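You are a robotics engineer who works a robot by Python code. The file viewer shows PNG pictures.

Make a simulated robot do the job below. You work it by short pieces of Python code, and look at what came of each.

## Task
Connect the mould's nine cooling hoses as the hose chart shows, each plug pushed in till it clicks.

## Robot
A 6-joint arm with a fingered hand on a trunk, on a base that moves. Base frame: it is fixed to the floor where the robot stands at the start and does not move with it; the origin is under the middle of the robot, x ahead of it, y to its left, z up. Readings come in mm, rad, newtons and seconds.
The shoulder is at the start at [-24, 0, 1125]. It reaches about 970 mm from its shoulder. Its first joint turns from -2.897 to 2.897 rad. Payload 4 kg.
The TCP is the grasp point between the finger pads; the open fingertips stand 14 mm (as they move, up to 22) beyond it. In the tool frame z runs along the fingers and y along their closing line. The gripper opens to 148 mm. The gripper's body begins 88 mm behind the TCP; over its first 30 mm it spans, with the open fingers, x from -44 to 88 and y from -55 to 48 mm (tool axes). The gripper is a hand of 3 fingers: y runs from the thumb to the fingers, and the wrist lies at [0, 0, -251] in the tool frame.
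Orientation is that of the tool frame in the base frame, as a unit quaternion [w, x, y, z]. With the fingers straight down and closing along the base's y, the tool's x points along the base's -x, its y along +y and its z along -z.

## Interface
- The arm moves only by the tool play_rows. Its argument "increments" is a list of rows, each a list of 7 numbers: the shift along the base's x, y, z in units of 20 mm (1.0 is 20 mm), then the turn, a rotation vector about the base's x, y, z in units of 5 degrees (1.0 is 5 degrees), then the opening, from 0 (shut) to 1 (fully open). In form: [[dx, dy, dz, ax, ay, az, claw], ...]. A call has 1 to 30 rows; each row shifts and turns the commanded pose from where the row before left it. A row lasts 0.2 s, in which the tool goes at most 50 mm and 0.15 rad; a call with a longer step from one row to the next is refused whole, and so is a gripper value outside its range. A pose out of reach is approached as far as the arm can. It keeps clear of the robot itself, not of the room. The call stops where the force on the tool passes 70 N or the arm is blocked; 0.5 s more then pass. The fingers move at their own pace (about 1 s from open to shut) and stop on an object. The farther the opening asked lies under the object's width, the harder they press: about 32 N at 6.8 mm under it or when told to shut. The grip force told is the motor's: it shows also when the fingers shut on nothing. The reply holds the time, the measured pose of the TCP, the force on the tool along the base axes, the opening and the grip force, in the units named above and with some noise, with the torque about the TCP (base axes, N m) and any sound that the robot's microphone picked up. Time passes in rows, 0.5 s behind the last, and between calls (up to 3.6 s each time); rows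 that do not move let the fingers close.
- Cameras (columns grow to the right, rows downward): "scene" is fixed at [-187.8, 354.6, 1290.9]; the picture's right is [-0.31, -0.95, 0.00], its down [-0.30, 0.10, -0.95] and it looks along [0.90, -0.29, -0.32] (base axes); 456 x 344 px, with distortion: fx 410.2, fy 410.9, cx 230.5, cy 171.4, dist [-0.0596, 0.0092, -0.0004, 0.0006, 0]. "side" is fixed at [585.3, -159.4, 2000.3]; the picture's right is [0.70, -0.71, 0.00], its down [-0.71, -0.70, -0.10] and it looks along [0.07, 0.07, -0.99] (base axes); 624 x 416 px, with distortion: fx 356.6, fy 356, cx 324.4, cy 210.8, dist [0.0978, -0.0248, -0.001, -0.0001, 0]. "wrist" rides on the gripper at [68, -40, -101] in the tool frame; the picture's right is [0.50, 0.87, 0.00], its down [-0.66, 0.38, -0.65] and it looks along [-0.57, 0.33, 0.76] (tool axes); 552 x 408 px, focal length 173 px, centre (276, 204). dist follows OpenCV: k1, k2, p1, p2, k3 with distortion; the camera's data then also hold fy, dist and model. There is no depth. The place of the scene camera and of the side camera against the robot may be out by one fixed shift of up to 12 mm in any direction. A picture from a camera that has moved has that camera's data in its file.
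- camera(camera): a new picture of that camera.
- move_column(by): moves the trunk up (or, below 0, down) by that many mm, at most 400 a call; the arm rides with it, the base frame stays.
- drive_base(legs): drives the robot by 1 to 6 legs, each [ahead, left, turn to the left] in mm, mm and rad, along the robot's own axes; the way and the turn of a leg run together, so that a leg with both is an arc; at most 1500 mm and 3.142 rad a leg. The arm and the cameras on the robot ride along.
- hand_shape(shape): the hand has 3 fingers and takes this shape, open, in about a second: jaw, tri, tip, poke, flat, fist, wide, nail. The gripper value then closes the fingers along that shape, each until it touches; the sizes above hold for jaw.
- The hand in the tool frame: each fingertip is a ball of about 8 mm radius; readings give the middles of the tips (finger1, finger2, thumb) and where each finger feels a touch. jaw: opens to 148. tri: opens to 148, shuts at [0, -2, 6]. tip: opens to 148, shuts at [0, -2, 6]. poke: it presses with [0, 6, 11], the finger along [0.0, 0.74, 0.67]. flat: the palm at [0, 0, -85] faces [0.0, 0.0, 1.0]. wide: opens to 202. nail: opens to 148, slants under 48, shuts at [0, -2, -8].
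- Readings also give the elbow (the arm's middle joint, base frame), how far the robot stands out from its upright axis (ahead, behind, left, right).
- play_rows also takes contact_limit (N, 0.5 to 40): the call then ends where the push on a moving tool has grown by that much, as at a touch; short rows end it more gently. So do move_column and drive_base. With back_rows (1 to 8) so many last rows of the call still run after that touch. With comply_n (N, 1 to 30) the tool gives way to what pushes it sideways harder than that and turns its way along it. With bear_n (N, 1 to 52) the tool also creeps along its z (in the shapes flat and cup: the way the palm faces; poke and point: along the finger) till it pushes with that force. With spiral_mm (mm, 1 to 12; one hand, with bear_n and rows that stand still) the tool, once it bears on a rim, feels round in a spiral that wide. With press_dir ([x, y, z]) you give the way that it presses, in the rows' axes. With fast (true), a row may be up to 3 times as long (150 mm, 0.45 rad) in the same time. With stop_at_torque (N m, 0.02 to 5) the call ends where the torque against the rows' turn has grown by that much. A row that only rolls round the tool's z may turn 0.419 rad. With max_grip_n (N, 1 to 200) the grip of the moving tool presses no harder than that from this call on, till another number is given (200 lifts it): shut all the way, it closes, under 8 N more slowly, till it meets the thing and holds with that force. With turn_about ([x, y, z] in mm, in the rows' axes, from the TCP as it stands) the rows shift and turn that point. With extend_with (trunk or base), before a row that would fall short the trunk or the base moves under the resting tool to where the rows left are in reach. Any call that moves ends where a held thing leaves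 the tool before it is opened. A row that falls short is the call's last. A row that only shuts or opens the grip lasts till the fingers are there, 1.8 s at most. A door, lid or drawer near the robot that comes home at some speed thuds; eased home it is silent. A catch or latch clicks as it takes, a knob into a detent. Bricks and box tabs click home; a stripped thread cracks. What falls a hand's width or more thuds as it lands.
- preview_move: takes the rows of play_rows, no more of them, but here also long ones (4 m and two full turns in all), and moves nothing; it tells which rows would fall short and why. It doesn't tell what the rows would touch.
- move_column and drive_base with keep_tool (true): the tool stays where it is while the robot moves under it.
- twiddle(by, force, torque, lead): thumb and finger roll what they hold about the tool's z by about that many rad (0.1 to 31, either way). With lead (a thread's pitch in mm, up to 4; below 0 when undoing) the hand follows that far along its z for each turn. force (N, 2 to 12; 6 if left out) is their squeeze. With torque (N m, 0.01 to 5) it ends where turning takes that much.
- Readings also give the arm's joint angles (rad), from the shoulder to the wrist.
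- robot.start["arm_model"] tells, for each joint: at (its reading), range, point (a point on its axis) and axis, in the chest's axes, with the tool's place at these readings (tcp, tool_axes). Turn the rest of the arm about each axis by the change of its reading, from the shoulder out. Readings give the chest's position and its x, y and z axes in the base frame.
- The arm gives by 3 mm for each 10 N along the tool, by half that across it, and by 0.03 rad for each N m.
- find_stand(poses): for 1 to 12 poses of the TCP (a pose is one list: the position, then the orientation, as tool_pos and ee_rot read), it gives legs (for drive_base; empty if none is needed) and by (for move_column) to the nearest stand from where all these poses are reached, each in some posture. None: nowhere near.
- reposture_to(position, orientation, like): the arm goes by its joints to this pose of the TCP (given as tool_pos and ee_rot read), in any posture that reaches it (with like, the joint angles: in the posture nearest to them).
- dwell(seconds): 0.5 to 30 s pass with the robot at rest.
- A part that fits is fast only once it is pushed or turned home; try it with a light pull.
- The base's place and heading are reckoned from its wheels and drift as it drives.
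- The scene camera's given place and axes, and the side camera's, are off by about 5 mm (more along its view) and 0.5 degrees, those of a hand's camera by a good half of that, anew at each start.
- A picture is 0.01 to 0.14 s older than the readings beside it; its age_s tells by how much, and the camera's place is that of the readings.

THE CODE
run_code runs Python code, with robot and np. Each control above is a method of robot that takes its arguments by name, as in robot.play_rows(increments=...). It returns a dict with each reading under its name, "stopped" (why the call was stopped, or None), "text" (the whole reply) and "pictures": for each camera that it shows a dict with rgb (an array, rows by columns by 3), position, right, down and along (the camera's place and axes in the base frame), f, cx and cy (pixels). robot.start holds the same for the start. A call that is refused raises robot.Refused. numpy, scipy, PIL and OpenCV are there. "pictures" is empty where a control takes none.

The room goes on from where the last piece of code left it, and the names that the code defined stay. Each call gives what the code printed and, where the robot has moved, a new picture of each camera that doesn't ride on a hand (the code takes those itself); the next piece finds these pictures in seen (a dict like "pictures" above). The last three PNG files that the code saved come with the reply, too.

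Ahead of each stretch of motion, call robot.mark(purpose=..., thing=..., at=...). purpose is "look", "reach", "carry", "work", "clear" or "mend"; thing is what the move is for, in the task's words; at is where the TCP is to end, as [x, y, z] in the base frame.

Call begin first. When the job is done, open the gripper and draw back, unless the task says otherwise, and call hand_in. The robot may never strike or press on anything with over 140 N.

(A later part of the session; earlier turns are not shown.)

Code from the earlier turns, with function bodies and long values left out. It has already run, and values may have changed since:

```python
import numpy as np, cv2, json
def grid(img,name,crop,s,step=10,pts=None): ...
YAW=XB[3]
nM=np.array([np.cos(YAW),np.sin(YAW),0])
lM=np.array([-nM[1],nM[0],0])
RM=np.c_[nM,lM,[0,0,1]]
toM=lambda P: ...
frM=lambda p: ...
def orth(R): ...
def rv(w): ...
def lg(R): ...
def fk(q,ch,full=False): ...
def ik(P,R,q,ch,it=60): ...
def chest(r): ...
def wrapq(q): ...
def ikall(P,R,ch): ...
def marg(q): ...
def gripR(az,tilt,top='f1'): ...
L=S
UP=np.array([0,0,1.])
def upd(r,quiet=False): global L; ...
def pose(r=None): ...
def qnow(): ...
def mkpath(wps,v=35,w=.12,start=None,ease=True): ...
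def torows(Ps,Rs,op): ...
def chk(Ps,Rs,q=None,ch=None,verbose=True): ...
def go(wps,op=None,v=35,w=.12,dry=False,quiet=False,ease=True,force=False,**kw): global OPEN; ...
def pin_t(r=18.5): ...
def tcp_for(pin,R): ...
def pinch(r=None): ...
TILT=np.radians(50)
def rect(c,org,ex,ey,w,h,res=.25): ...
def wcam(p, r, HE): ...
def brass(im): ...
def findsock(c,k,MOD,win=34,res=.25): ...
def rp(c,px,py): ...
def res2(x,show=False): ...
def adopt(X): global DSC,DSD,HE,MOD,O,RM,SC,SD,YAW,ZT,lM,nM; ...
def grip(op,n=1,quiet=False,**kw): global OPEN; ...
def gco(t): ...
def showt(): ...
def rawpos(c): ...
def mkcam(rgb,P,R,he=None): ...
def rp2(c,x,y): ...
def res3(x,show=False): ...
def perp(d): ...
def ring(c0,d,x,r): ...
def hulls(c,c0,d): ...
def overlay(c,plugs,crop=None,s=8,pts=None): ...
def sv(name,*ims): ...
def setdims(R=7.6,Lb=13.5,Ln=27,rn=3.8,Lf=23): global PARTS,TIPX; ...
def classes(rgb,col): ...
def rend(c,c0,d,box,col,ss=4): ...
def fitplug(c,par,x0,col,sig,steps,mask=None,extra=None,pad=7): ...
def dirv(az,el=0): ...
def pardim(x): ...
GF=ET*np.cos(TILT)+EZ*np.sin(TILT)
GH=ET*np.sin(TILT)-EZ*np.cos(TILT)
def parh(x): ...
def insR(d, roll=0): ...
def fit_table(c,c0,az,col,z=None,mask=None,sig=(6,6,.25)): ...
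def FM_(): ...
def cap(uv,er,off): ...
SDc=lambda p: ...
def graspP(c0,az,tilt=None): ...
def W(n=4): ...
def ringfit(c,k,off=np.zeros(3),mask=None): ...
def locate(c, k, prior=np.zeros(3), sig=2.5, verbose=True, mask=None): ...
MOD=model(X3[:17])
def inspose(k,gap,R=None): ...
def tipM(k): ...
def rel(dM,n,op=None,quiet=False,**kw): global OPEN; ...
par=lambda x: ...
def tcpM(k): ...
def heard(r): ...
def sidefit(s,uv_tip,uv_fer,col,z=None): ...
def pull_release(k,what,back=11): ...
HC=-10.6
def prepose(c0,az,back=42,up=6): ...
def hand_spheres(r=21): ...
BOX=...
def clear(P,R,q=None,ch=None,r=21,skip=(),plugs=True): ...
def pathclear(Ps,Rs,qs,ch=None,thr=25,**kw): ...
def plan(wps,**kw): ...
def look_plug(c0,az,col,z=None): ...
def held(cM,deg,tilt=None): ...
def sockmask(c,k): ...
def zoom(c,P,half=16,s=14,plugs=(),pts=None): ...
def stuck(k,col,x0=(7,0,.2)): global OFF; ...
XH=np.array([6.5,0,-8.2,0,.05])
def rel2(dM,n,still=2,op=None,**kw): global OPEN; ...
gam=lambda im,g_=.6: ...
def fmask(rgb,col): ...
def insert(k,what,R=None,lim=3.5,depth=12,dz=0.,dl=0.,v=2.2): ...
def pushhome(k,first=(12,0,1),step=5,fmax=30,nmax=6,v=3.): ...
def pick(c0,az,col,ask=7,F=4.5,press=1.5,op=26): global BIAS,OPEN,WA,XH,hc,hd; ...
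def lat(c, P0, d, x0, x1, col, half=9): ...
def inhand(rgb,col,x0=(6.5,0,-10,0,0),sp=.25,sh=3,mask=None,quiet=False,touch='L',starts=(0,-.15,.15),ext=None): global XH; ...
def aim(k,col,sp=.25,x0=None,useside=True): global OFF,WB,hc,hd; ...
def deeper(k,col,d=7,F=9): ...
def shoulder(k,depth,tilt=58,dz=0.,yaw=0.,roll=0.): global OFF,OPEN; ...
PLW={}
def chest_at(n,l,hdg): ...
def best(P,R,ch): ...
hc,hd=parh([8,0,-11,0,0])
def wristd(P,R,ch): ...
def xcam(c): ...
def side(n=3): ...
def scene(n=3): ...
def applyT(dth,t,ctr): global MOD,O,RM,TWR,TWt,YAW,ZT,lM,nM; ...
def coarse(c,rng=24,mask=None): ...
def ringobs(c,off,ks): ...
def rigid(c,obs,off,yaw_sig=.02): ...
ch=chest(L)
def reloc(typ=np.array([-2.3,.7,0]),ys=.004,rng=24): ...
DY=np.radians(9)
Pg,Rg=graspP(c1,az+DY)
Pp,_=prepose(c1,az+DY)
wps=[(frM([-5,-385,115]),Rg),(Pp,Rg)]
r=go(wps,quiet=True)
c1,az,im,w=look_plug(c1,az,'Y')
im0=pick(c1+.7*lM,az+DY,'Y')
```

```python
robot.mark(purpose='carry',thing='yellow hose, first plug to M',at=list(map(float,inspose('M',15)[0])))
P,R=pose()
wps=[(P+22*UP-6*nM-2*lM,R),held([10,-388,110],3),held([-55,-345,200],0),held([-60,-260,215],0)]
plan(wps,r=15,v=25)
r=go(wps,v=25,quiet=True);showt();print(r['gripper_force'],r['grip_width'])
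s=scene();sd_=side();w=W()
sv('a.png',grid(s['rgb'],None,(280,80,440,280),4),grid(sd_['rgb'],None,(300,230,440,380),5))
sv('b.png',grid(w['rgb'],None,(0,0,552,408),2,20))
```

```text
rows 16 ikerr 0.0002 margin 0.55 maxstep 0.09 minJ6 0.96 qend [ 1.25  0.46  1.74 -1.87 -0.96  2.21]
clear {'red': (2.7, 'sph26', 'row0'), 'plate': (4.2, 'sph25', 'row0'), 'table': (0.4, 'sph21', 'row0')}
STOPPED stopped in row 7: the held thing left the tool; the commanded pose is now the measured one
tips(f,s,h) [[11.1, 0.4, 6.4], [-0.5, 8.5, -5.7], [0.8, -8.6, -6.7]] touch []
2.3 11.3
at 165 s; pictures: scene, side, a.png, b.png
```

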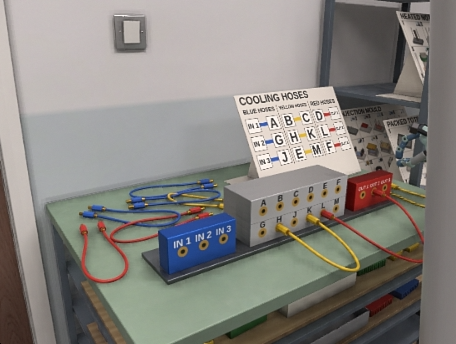

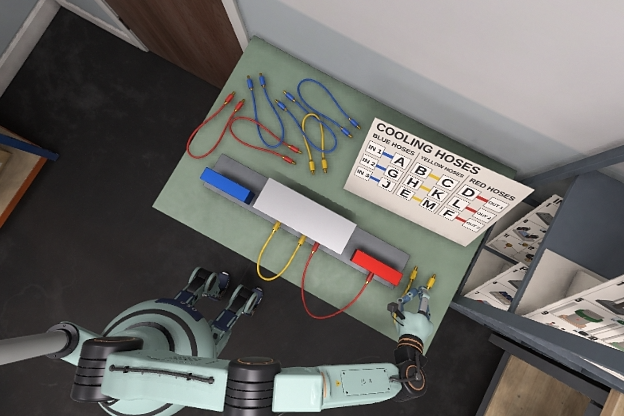

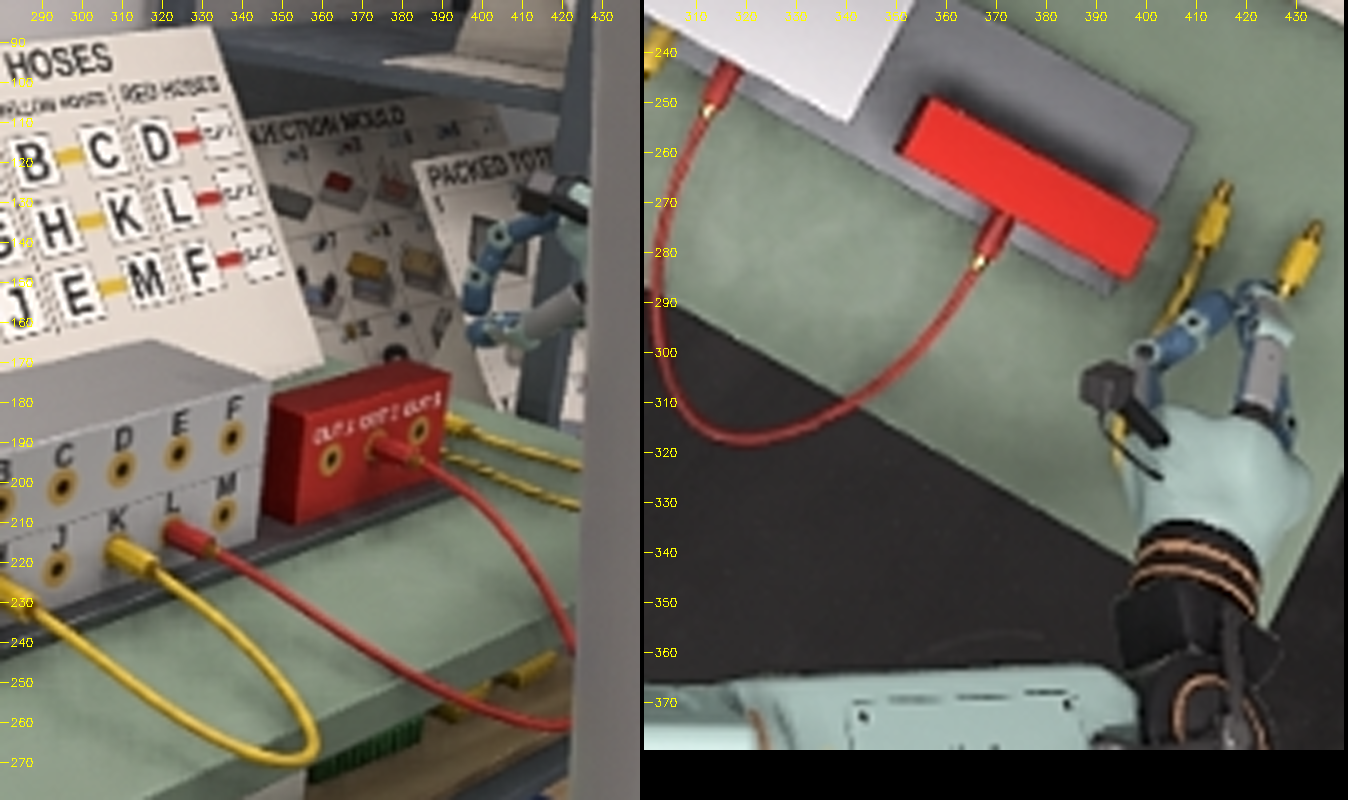

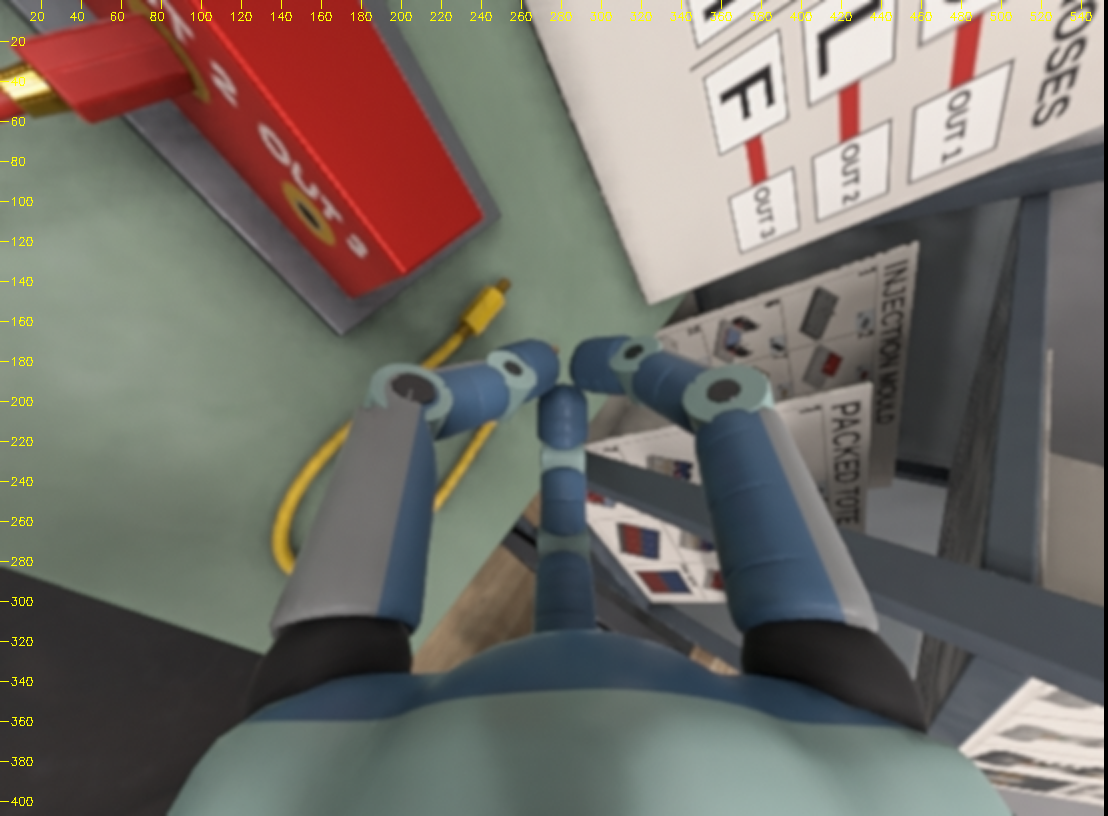

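```python
s=side(6)
c1,az=sidefit(s,(434,273.5),(428.5,289),'Y');_=sidefit(s,(415.7,266),(411.5,281),'Y')
FC=6.5;DY=np.radians(-3)
Pg,Rg=graspP(c1,az+DY);Pp,_=prepose(c1,az+DY);print(wristd(Pg,Rg,chest(L)))
wps=[(Pp,Rg)];b_=plan(wps+[(Pg,Rg)])
robot.mark(purpose='mend',thing='yellow hose, other plug',at=list(map(float,Pg)))
r=go(wps,op=26/148,v=22,quiet=True)
c1,az,im,w=look_plug(c1,az,'Y');sv('a.png',im);print(wristd(*graspP(c1,az+DY),chest(L)))
```

```text
side fit M [  62.29 -433.5     7.6 ] dir 0.7 err 0.07
side fit M [  56.55 -376.59    7.6 ] dir 7.1 err 0.07
717.5273718666077
rows 6 ikerr 0.0002 margin 0.37 maxstep 0.13 minJ6 0.96 qend [ 1.14  1.41  0.48 -2.05 -0.96  2.63]
clear {'red': (23.1, 'sph23', 'row0'), 'table': (-1.4, 'sph11', 'row6')}
wrist fit M [  59.54 -431.58    7.6 ] dir 1.8 moved [-2.8  1.9  0. ] err 0.017 dP [-0.67 -2.45  1.84]
718.65804929158
at 166 s; pictures: scene, side, a.png
```

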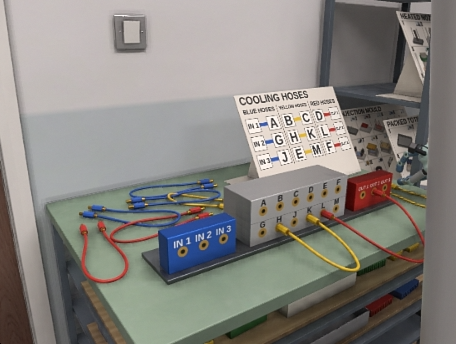

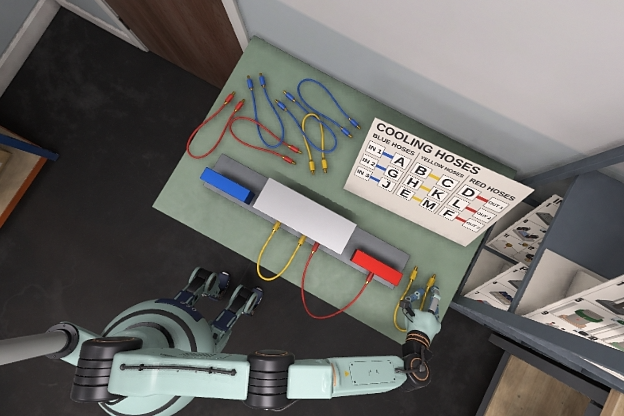

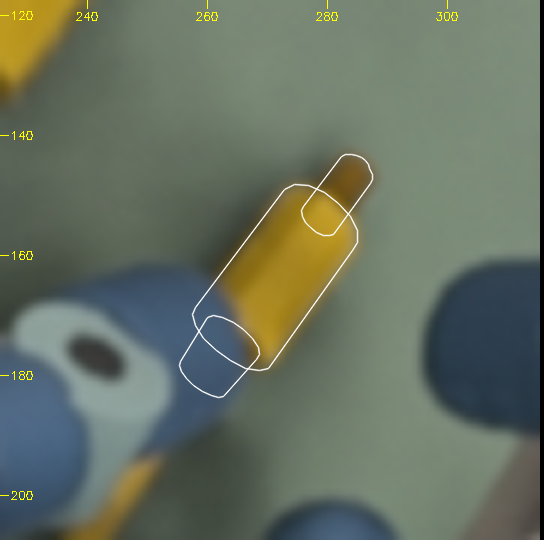

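```python
import inspect
s=side();sc=scene();w=W()
from PIL import Image
def up(im,k): return np.array(Image.fromarray(im.astype(np.uint8)).resize((im.shape[1]*k,im.shape[0]*k),Image.LANCZOS))
Image.fromarray(up(s['rgb'],3)).save('a.png');Image.fromarray(up(sc['rgb'],3)).save('b.png');Image.fromarray(up(w['rgb'],3)).save('c.png')
print(toM(pose()[0]),L['joints'] if 'joints' in L else L.keys())
```

```text
[  23.06 -430.8    50.43] dict_keys(['stopped', 'text', 'time', 'tool_pos', 'ee_rot', 'wrist_force', 'moment', 'grip_width', 'gripper_force', 'shape', 'fingertips', 'joint angles', 'elbow', "joints allow a turn about the tool's z of", 'trunk travel left (down, up)', 'robot x, y, heading', 'stands out', 'chest position', 'chest axes', 'pictures'])
at 166 s; pictures: a.png, b.png, c.png
```

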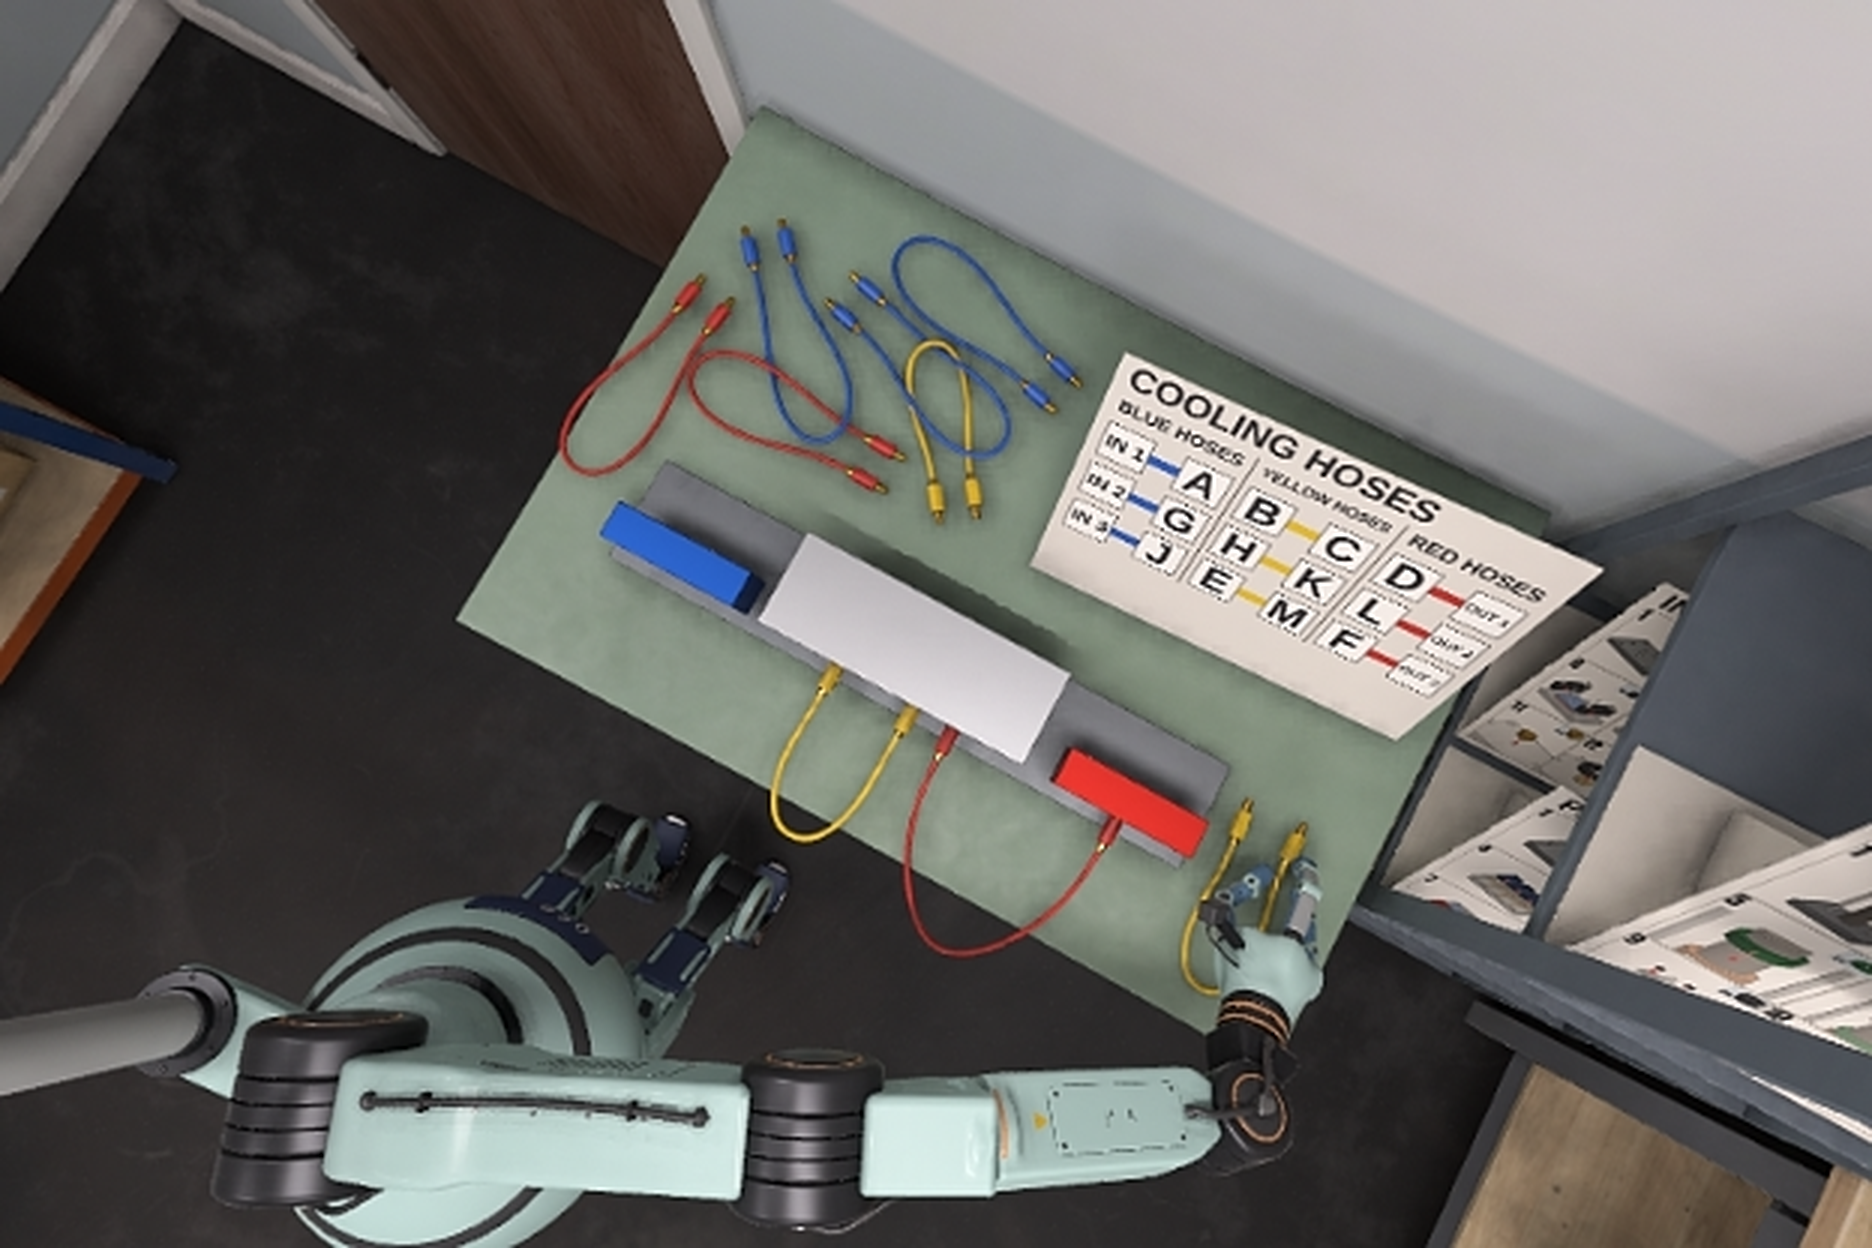

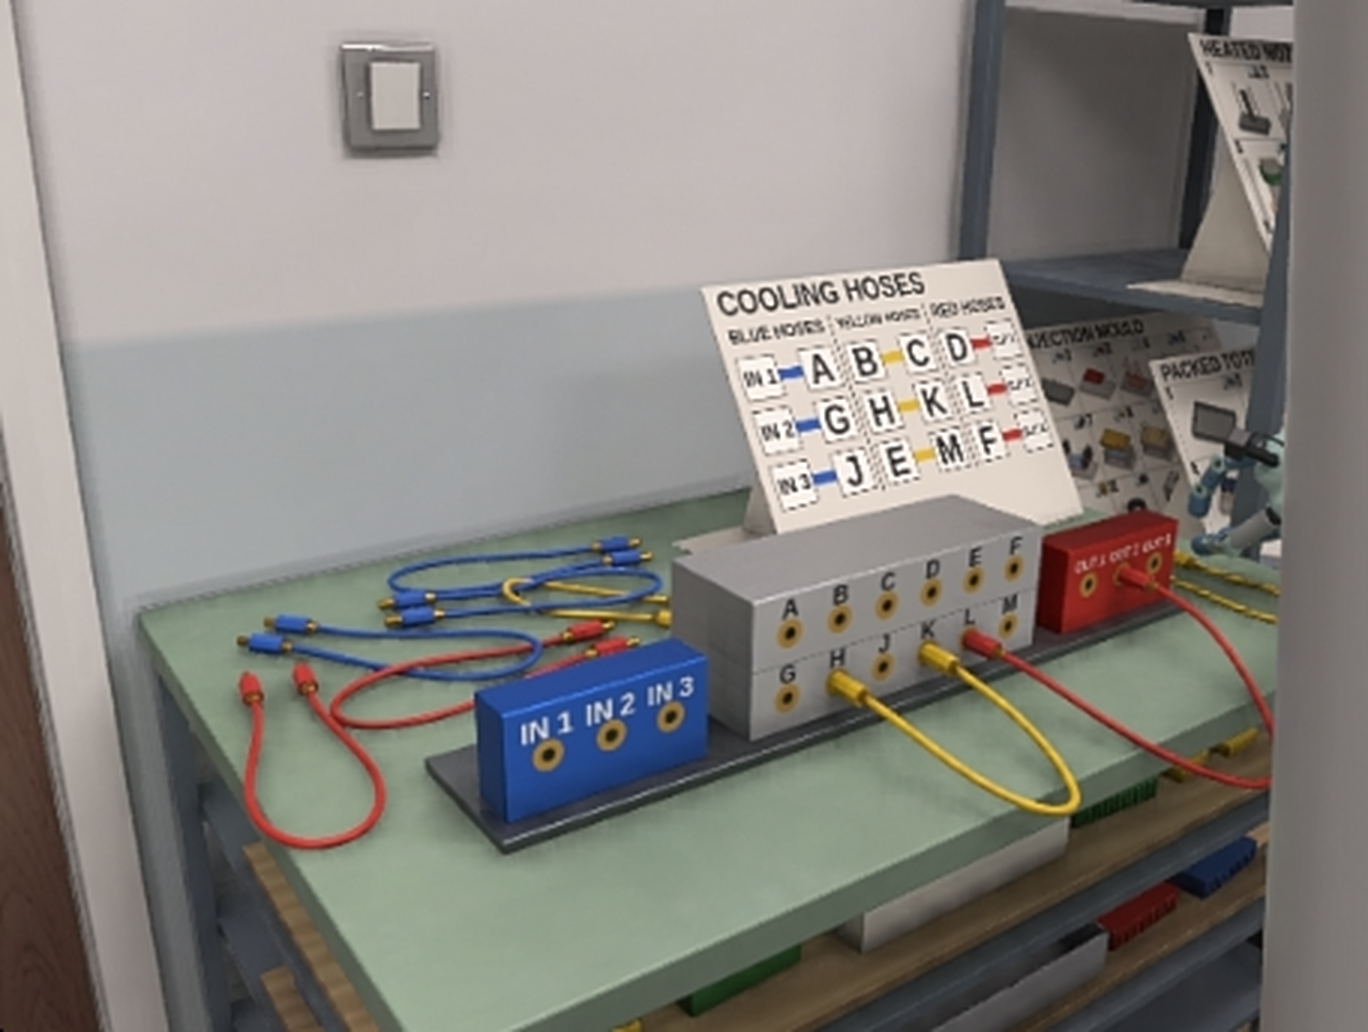

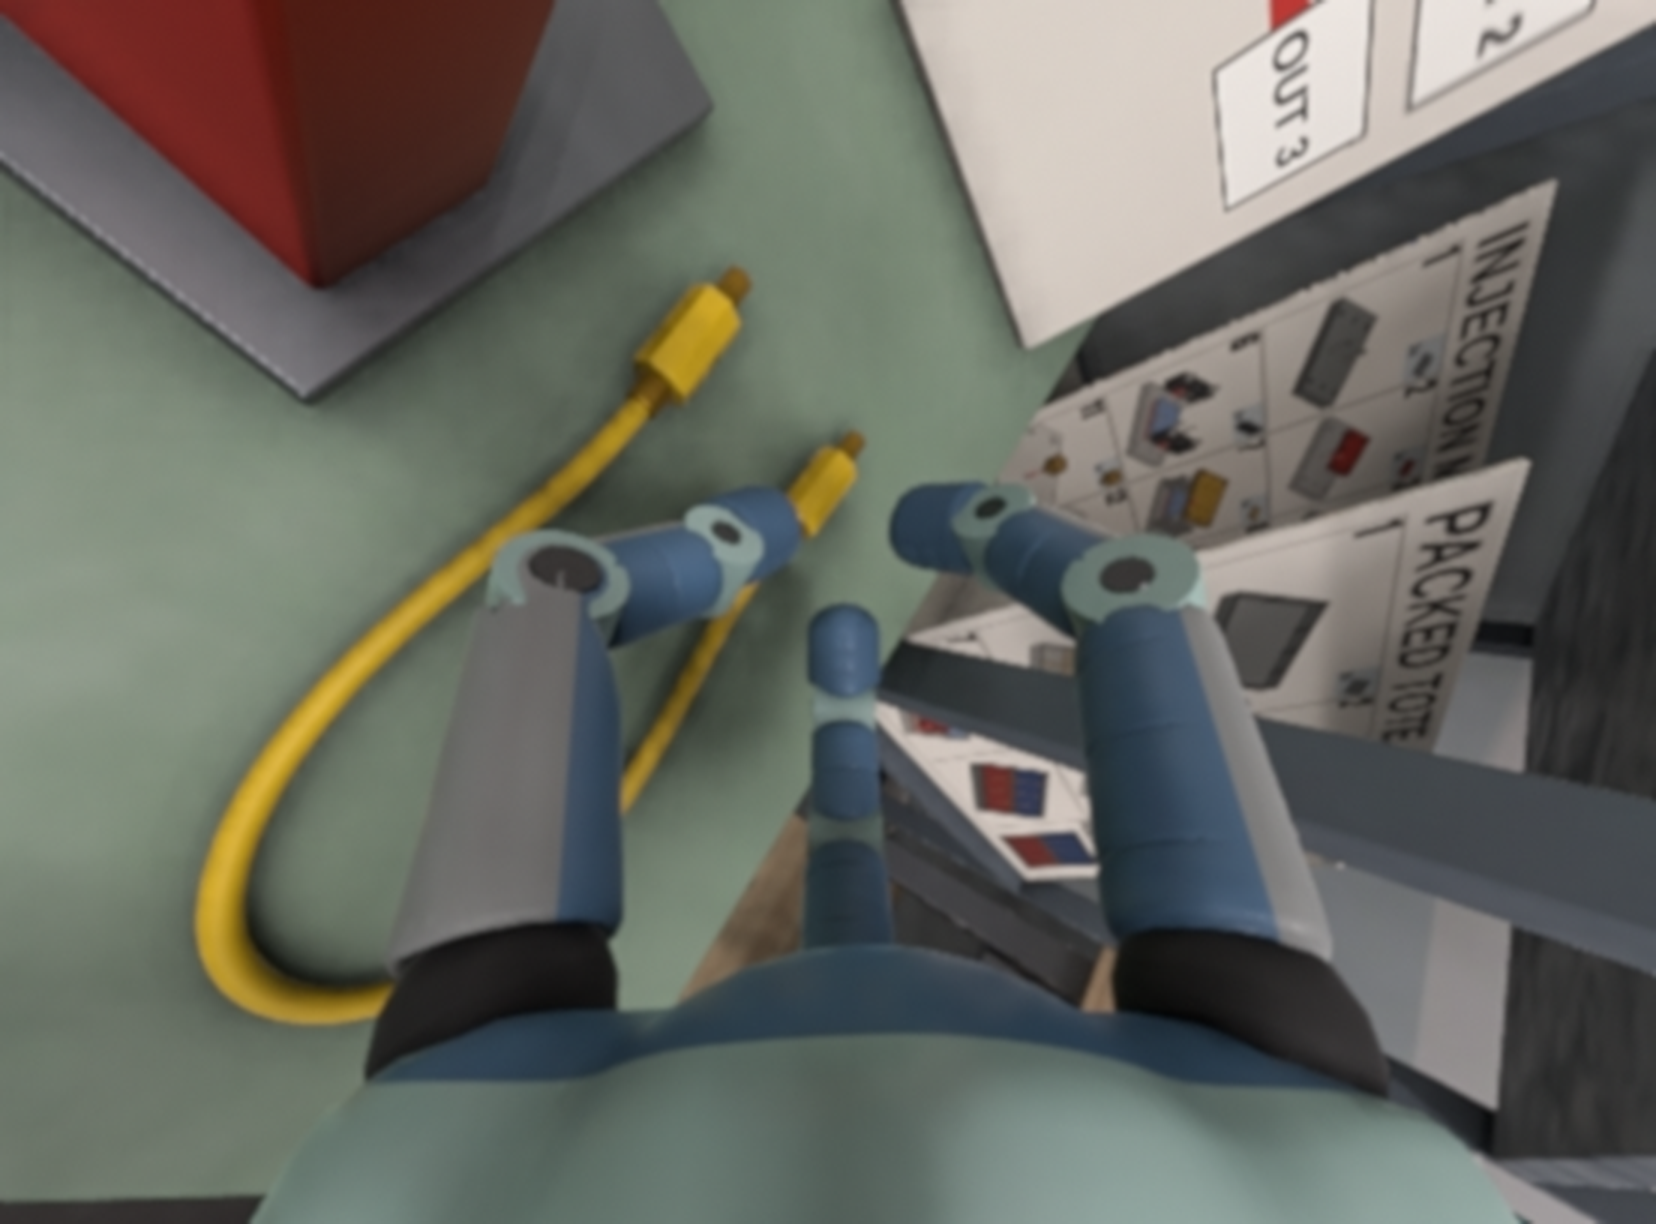

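```python
print(L['shape'], L['grip_width'], L['fingertips'], np.degrees(TILT), FC, HC, GF, GH, np.degrees(DY))
print(BOX)
Pg,Rg=graspP(c1,az+DY);print(toM(Pg))
plan([(Pg,Rg)])
```

```text
jaw 26.7 [[17.6, 9.7, 5.7], [-17.7, 11.8, 6.8], [-0.8, -20.8, 5.8]] 50.0 6.5 -10.6 [0.56 0.32 0.77] [ 0.66  0.38 -0.64] -3.0000000000000004
{'mould': ([0, -145, 0], [98, 145, 112.5]), 'blue': ([0, 181, 0], [38, 332, 82.5]), 'red': ([-2, -332, 0], [38, -181, 82.5]), 'plate': ([-16, -342, 0], [105, 342, 7.5]), 'table': ([-150, -512, -860], [500, 446, 0]), 'wall': ([515, -2000, -860], [600, 2000, 1500]), 'shelf': ([120, -1200, -860], [520, -530, 1200])}
[  53.04 -431.45   18.2 ]
rows 2 ikerr 0.0001 margin 0.37 maxstep 0.18 minJ6 0.95 qend [ 1.15  1.42  0.45 -2.06 -0.99  2.63]
clear {'table': (-1.4, 'sph11', 'row2')}
at 166 s; pictures: none, as the robot has not moved
```

```python
robot.mark(purpose='reach',thing='yellow hose E-M, plug',at=list(map(float,Pg)))
im=pick(c1,az+DY,'Y',F=8)
print(hc,hd)
sv('a',im)
```

```text
STOPPED stopped in row 6: the force on the tool changed by as much as was asked; the commanded pose now lies on the row's line, as far along as the tool got
down: TCP-Pg [-0.1  1.2  2.1] F [-0.5 -0.4  3.1]
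tips(f,s,h) [[17.3, -0.4, 11.7], [-0.9, 19.1, -11.6], [-2.1, -17.1, -11.8]] touch [None, None, [2.2, -15.9, -21.0]]
grip 7.1 15.3 [0.2 0.3 0.8] None
tips(f,s,h) [[6.9, -0.1, 5.3], [-0.0, 14.6, -8.9], [-1.0, -12.3, -8.2]] touch [[12.5, 0.1, -3.0], [-0.8, 9.1, -10.1], [-0.4, -6.4, -8.9]]
in hand [  5.22  -0.   -11.4 ] yaw,pitch [-6.45  2.37] tip [ 32.52  -3.09 -10.26] alts [(0.037, 2.4), (0.039, 1.9), (0.043, 1.4)] res [-2.01 -1.28]
in hand [  5.46  -0.12 -11.28] yaw,pitch [-5.18  0.33] tip [ 32.85  -2.6  -11.11] alts [(0.04, 0.3)] res [-2.65 -1.51]
[-4.38 -2.67 11.43] [0.6  0.24 0.76]
Traceback (most recent call last):
  File "code90", line 4, in <module>
    sv('a',im)
    ~~^^^^^^^^
  File "code19", line 58, in sv
    h=max(i.shape[0] for i in ims);Image.fromarray(np.hstack([np.pad(i,((0,h-i.shape[0]),(0,4),(0,0))) for i in ims])).save(name)
                                   ~~~~~~~~~~~~~~~~~~~~~~~~~~~~~~~~~~~~~~~~~~~~~~~~~~~~~~~~~~~~~~~~~~~~~~~~~~~~~~~~~~~~~~~~^^^^^^
ValueError: unknown file extension:
at 170 s; pictures: scene, side
```

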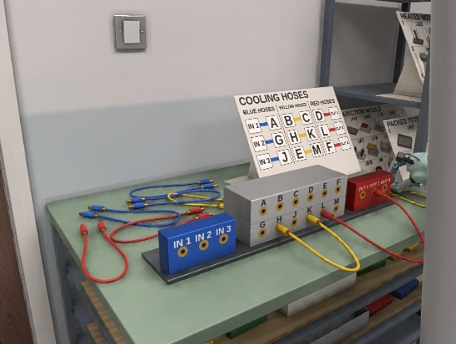

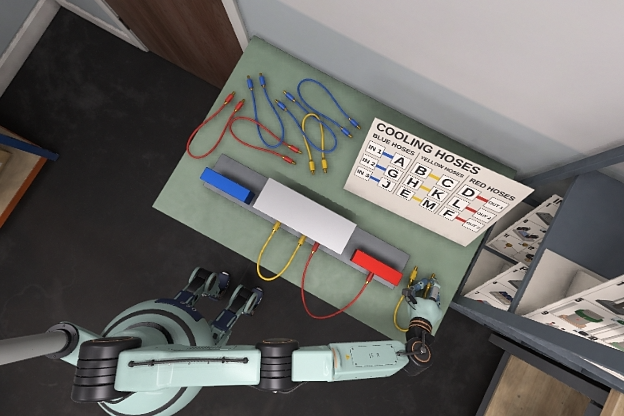

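```python
r=upd(robot.dwell(seconds=.5),True);print(r['gripper_force'],r['grip_width'],FM_());showt()
w=W(4);_,_,im2=inhand(w['rgb'],'Y',x0=XH,sp=.008)
sv('a.png',im,im2);print(toM(pose()[0]))
```

```text
5.2 15.3 [-0.17  0.11  0.88]
tips(f,s,h) [[6.9, -0.1, 5.3], [-0.0, 14.6, -8.9], [-1.0, -12.3, -8.2]] touch [[10.8, 0.5, -3.0], [0.2, 8.3, -9.1], [-0.6, -6.8, -8.8]]
in hand [  4.98  -0.77 -10.48] yaw,pitch [-4.27  0.41] tip [ 32.41  -2.81 -10.28] alts [(0.037, 0.4)] res [-3.12 -0.29]
[  54.22 -430.49   18.13]
at 171 s; pictures: scene, side, a.png
```

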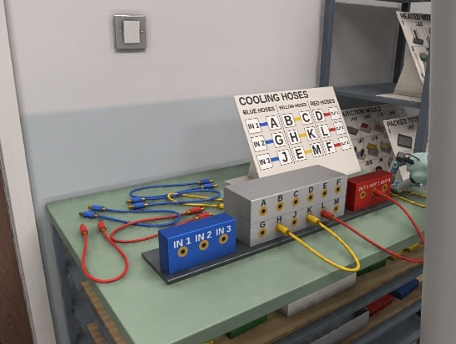

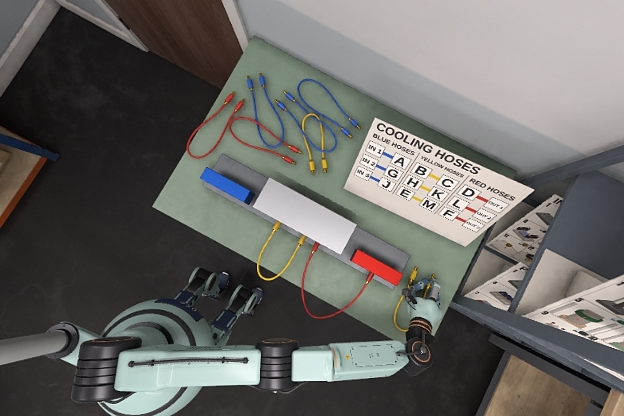

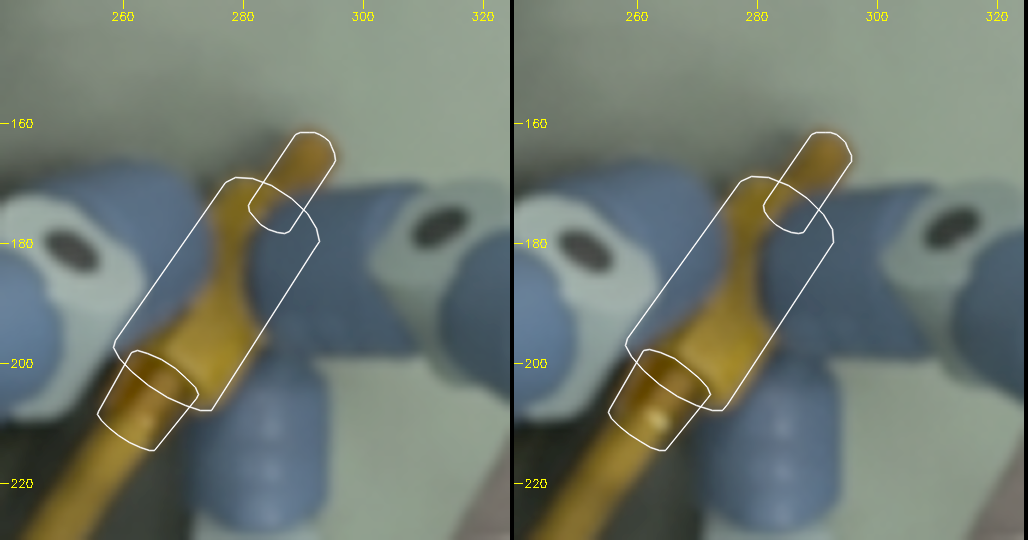

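```python
P,R=pose()
robot.mark(purpose='carry',thing='yellow hose E-M',at=list(map(float,frM([-50,-195,18]))))
r=go([(P+RM@np.array([-8,2,70.]),R)],v=12,quiet=True);print(r['stopped'],r['gripper_force'],r['grip_width'],FM_());showt()
w=W(3);h2,d2,im2=inhand(w['rgb'],'Y',x0=XH,sp=.25)
sc=scene();s=side()
sv('a.png',im2,up(w['rgb'],2));sv('b.png',zoom(sc,frM([0,-400,40]),45,9),zoom(s,frM([0,-400,40]),55,8))
```

```text
None 3.9 15.0 [ 0.48 -0.14 -0.5 ]
tips(f,s,h) [[9.7, 1.0, 6.0], [-1.5, 15.3, -10.1], [0.5, -12.8, -9.6]] touch [[15.4, 0.5, -2.3], [-1.1, 8.9, -10.9], [-1.1, -6.7, -9.4]]
in hand [  6.46   0.72 -11.76] yaw,pitch [-1.07  7.27] tip [33.74  0.21 -8.28] alts [(0.029, 7.3), (0.029, 6.4), (0.029, 5.7)] res [-0.66 -1.58]
at 175 s; pictures: scene, side, a.png, b.png
```

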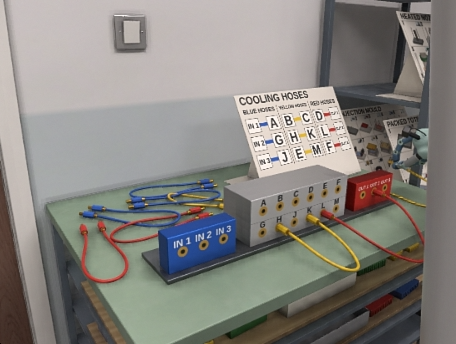

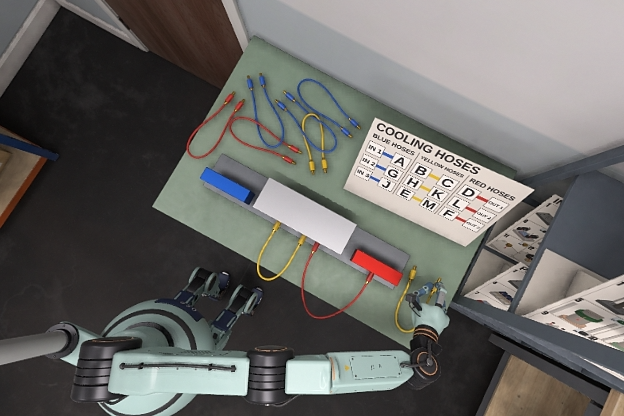

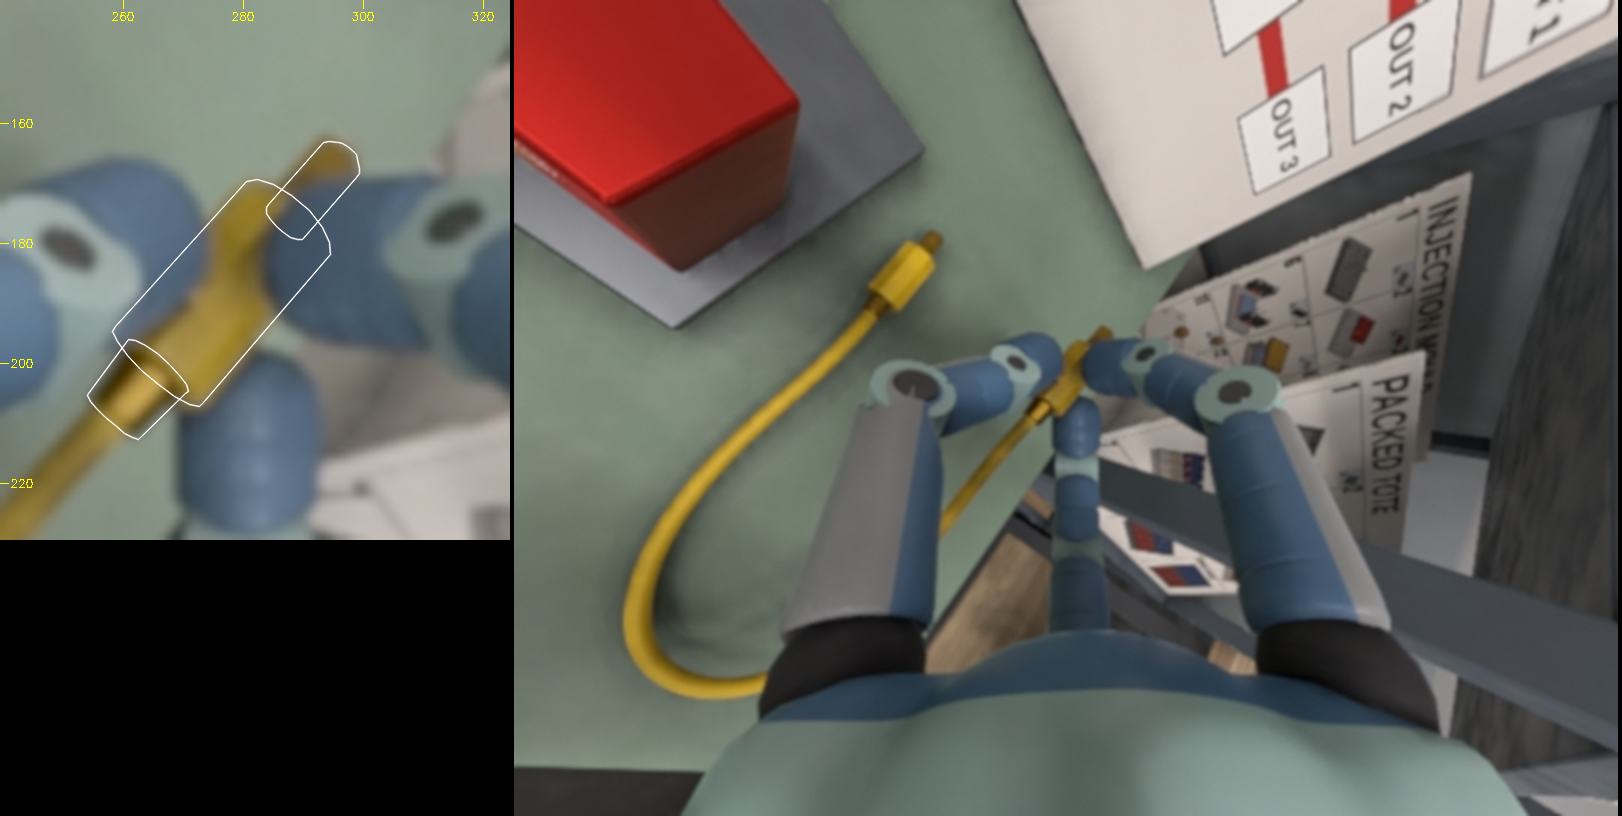

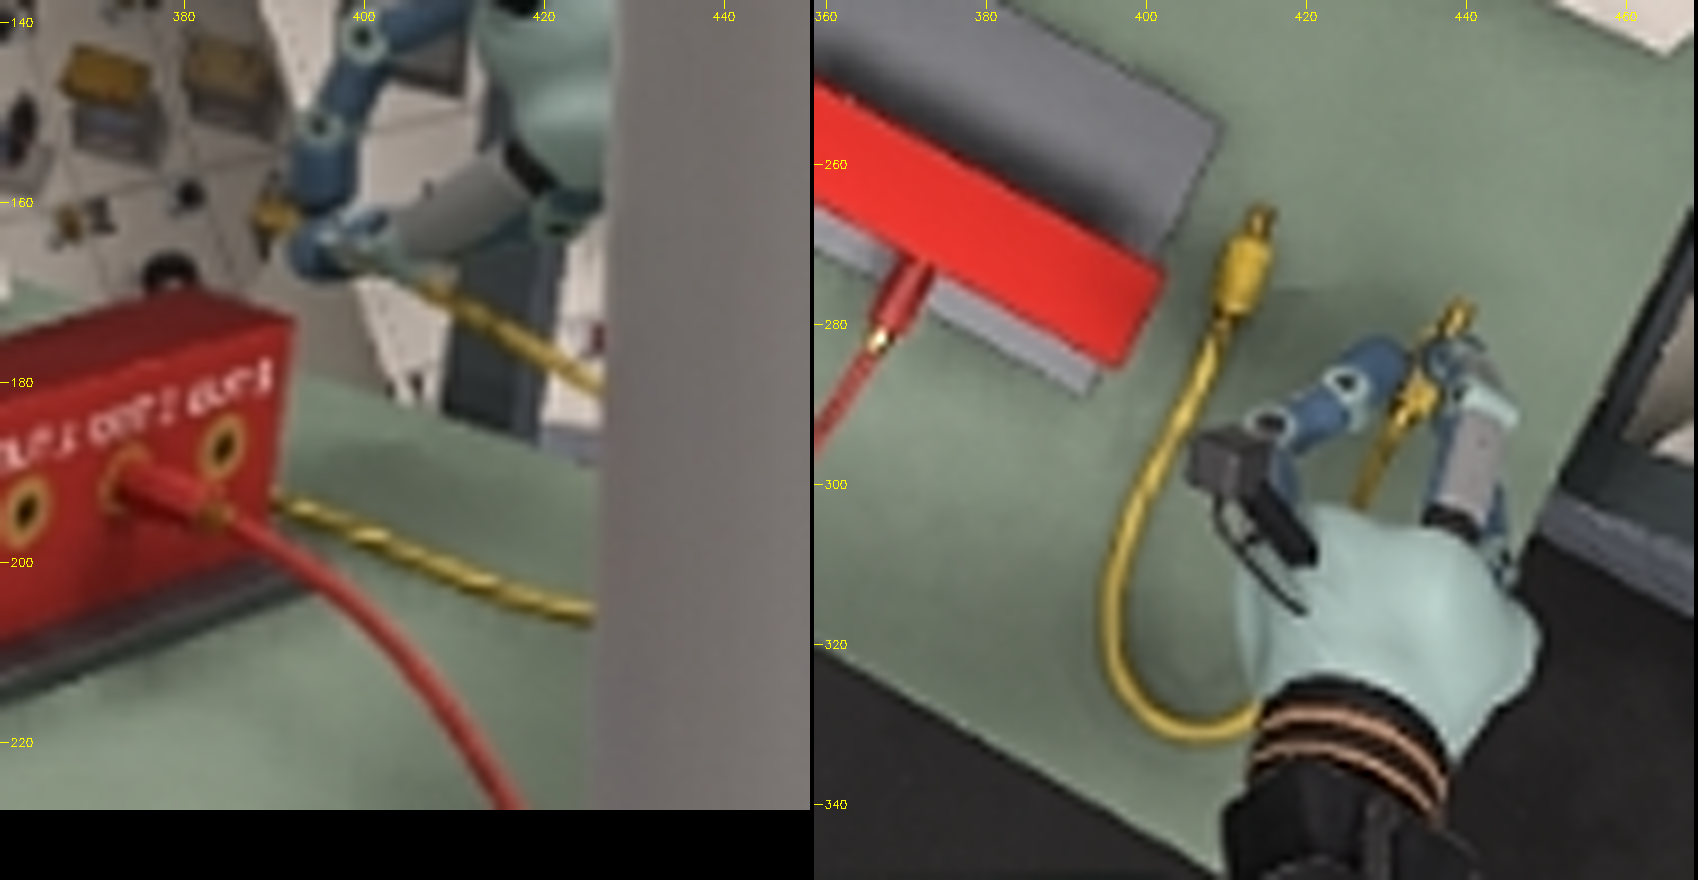

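```python
P,R=pose()
r=go([(P+RM@np.array([-10,0,95.]),R)],v=14,quiet=True);print(r['stopped'],r['gripper_force'],r['grip_width'],FM_());showt()
w=W(2);sc=scene();s=side()
h2,d2,im2=inhand(w['rgb'],'Y',x0=XH,sp=.25)
sv('a.png',im2,up(w['rgb'],2));sv('b.png',zoom(sc,frM([0,-400,100]),55,8),zoom(s,frM([0,-400,40]),55,8));print(toM(pose()[0]))
```

```text
STOPPED stopped in row 9: the held thing left the tool; the commanded pose is now the measured one
stopped in row 9: the held thing left the tool; the commanded pose is now the measured one 5.6 11.8 [-0.45  0.97 -0.2 ]
tips(f,s,h) [[7.1, -0.4, 4.1], [-0.7, 7.4, -5.6], [-0.6, -8.9, -6.0]] touch []
in hand [  7.8    0.7  -12.27] yaw,pitch [33.95 11.83] tip [30.13 15.73 -6.63] alts [(1.065, 11.8), (1.096, 7.2), (1.177, 23.9)] res []
[  37.96 -428.72  171.53]
at 181 s; pictures: scene, side, a.png, b.png
```

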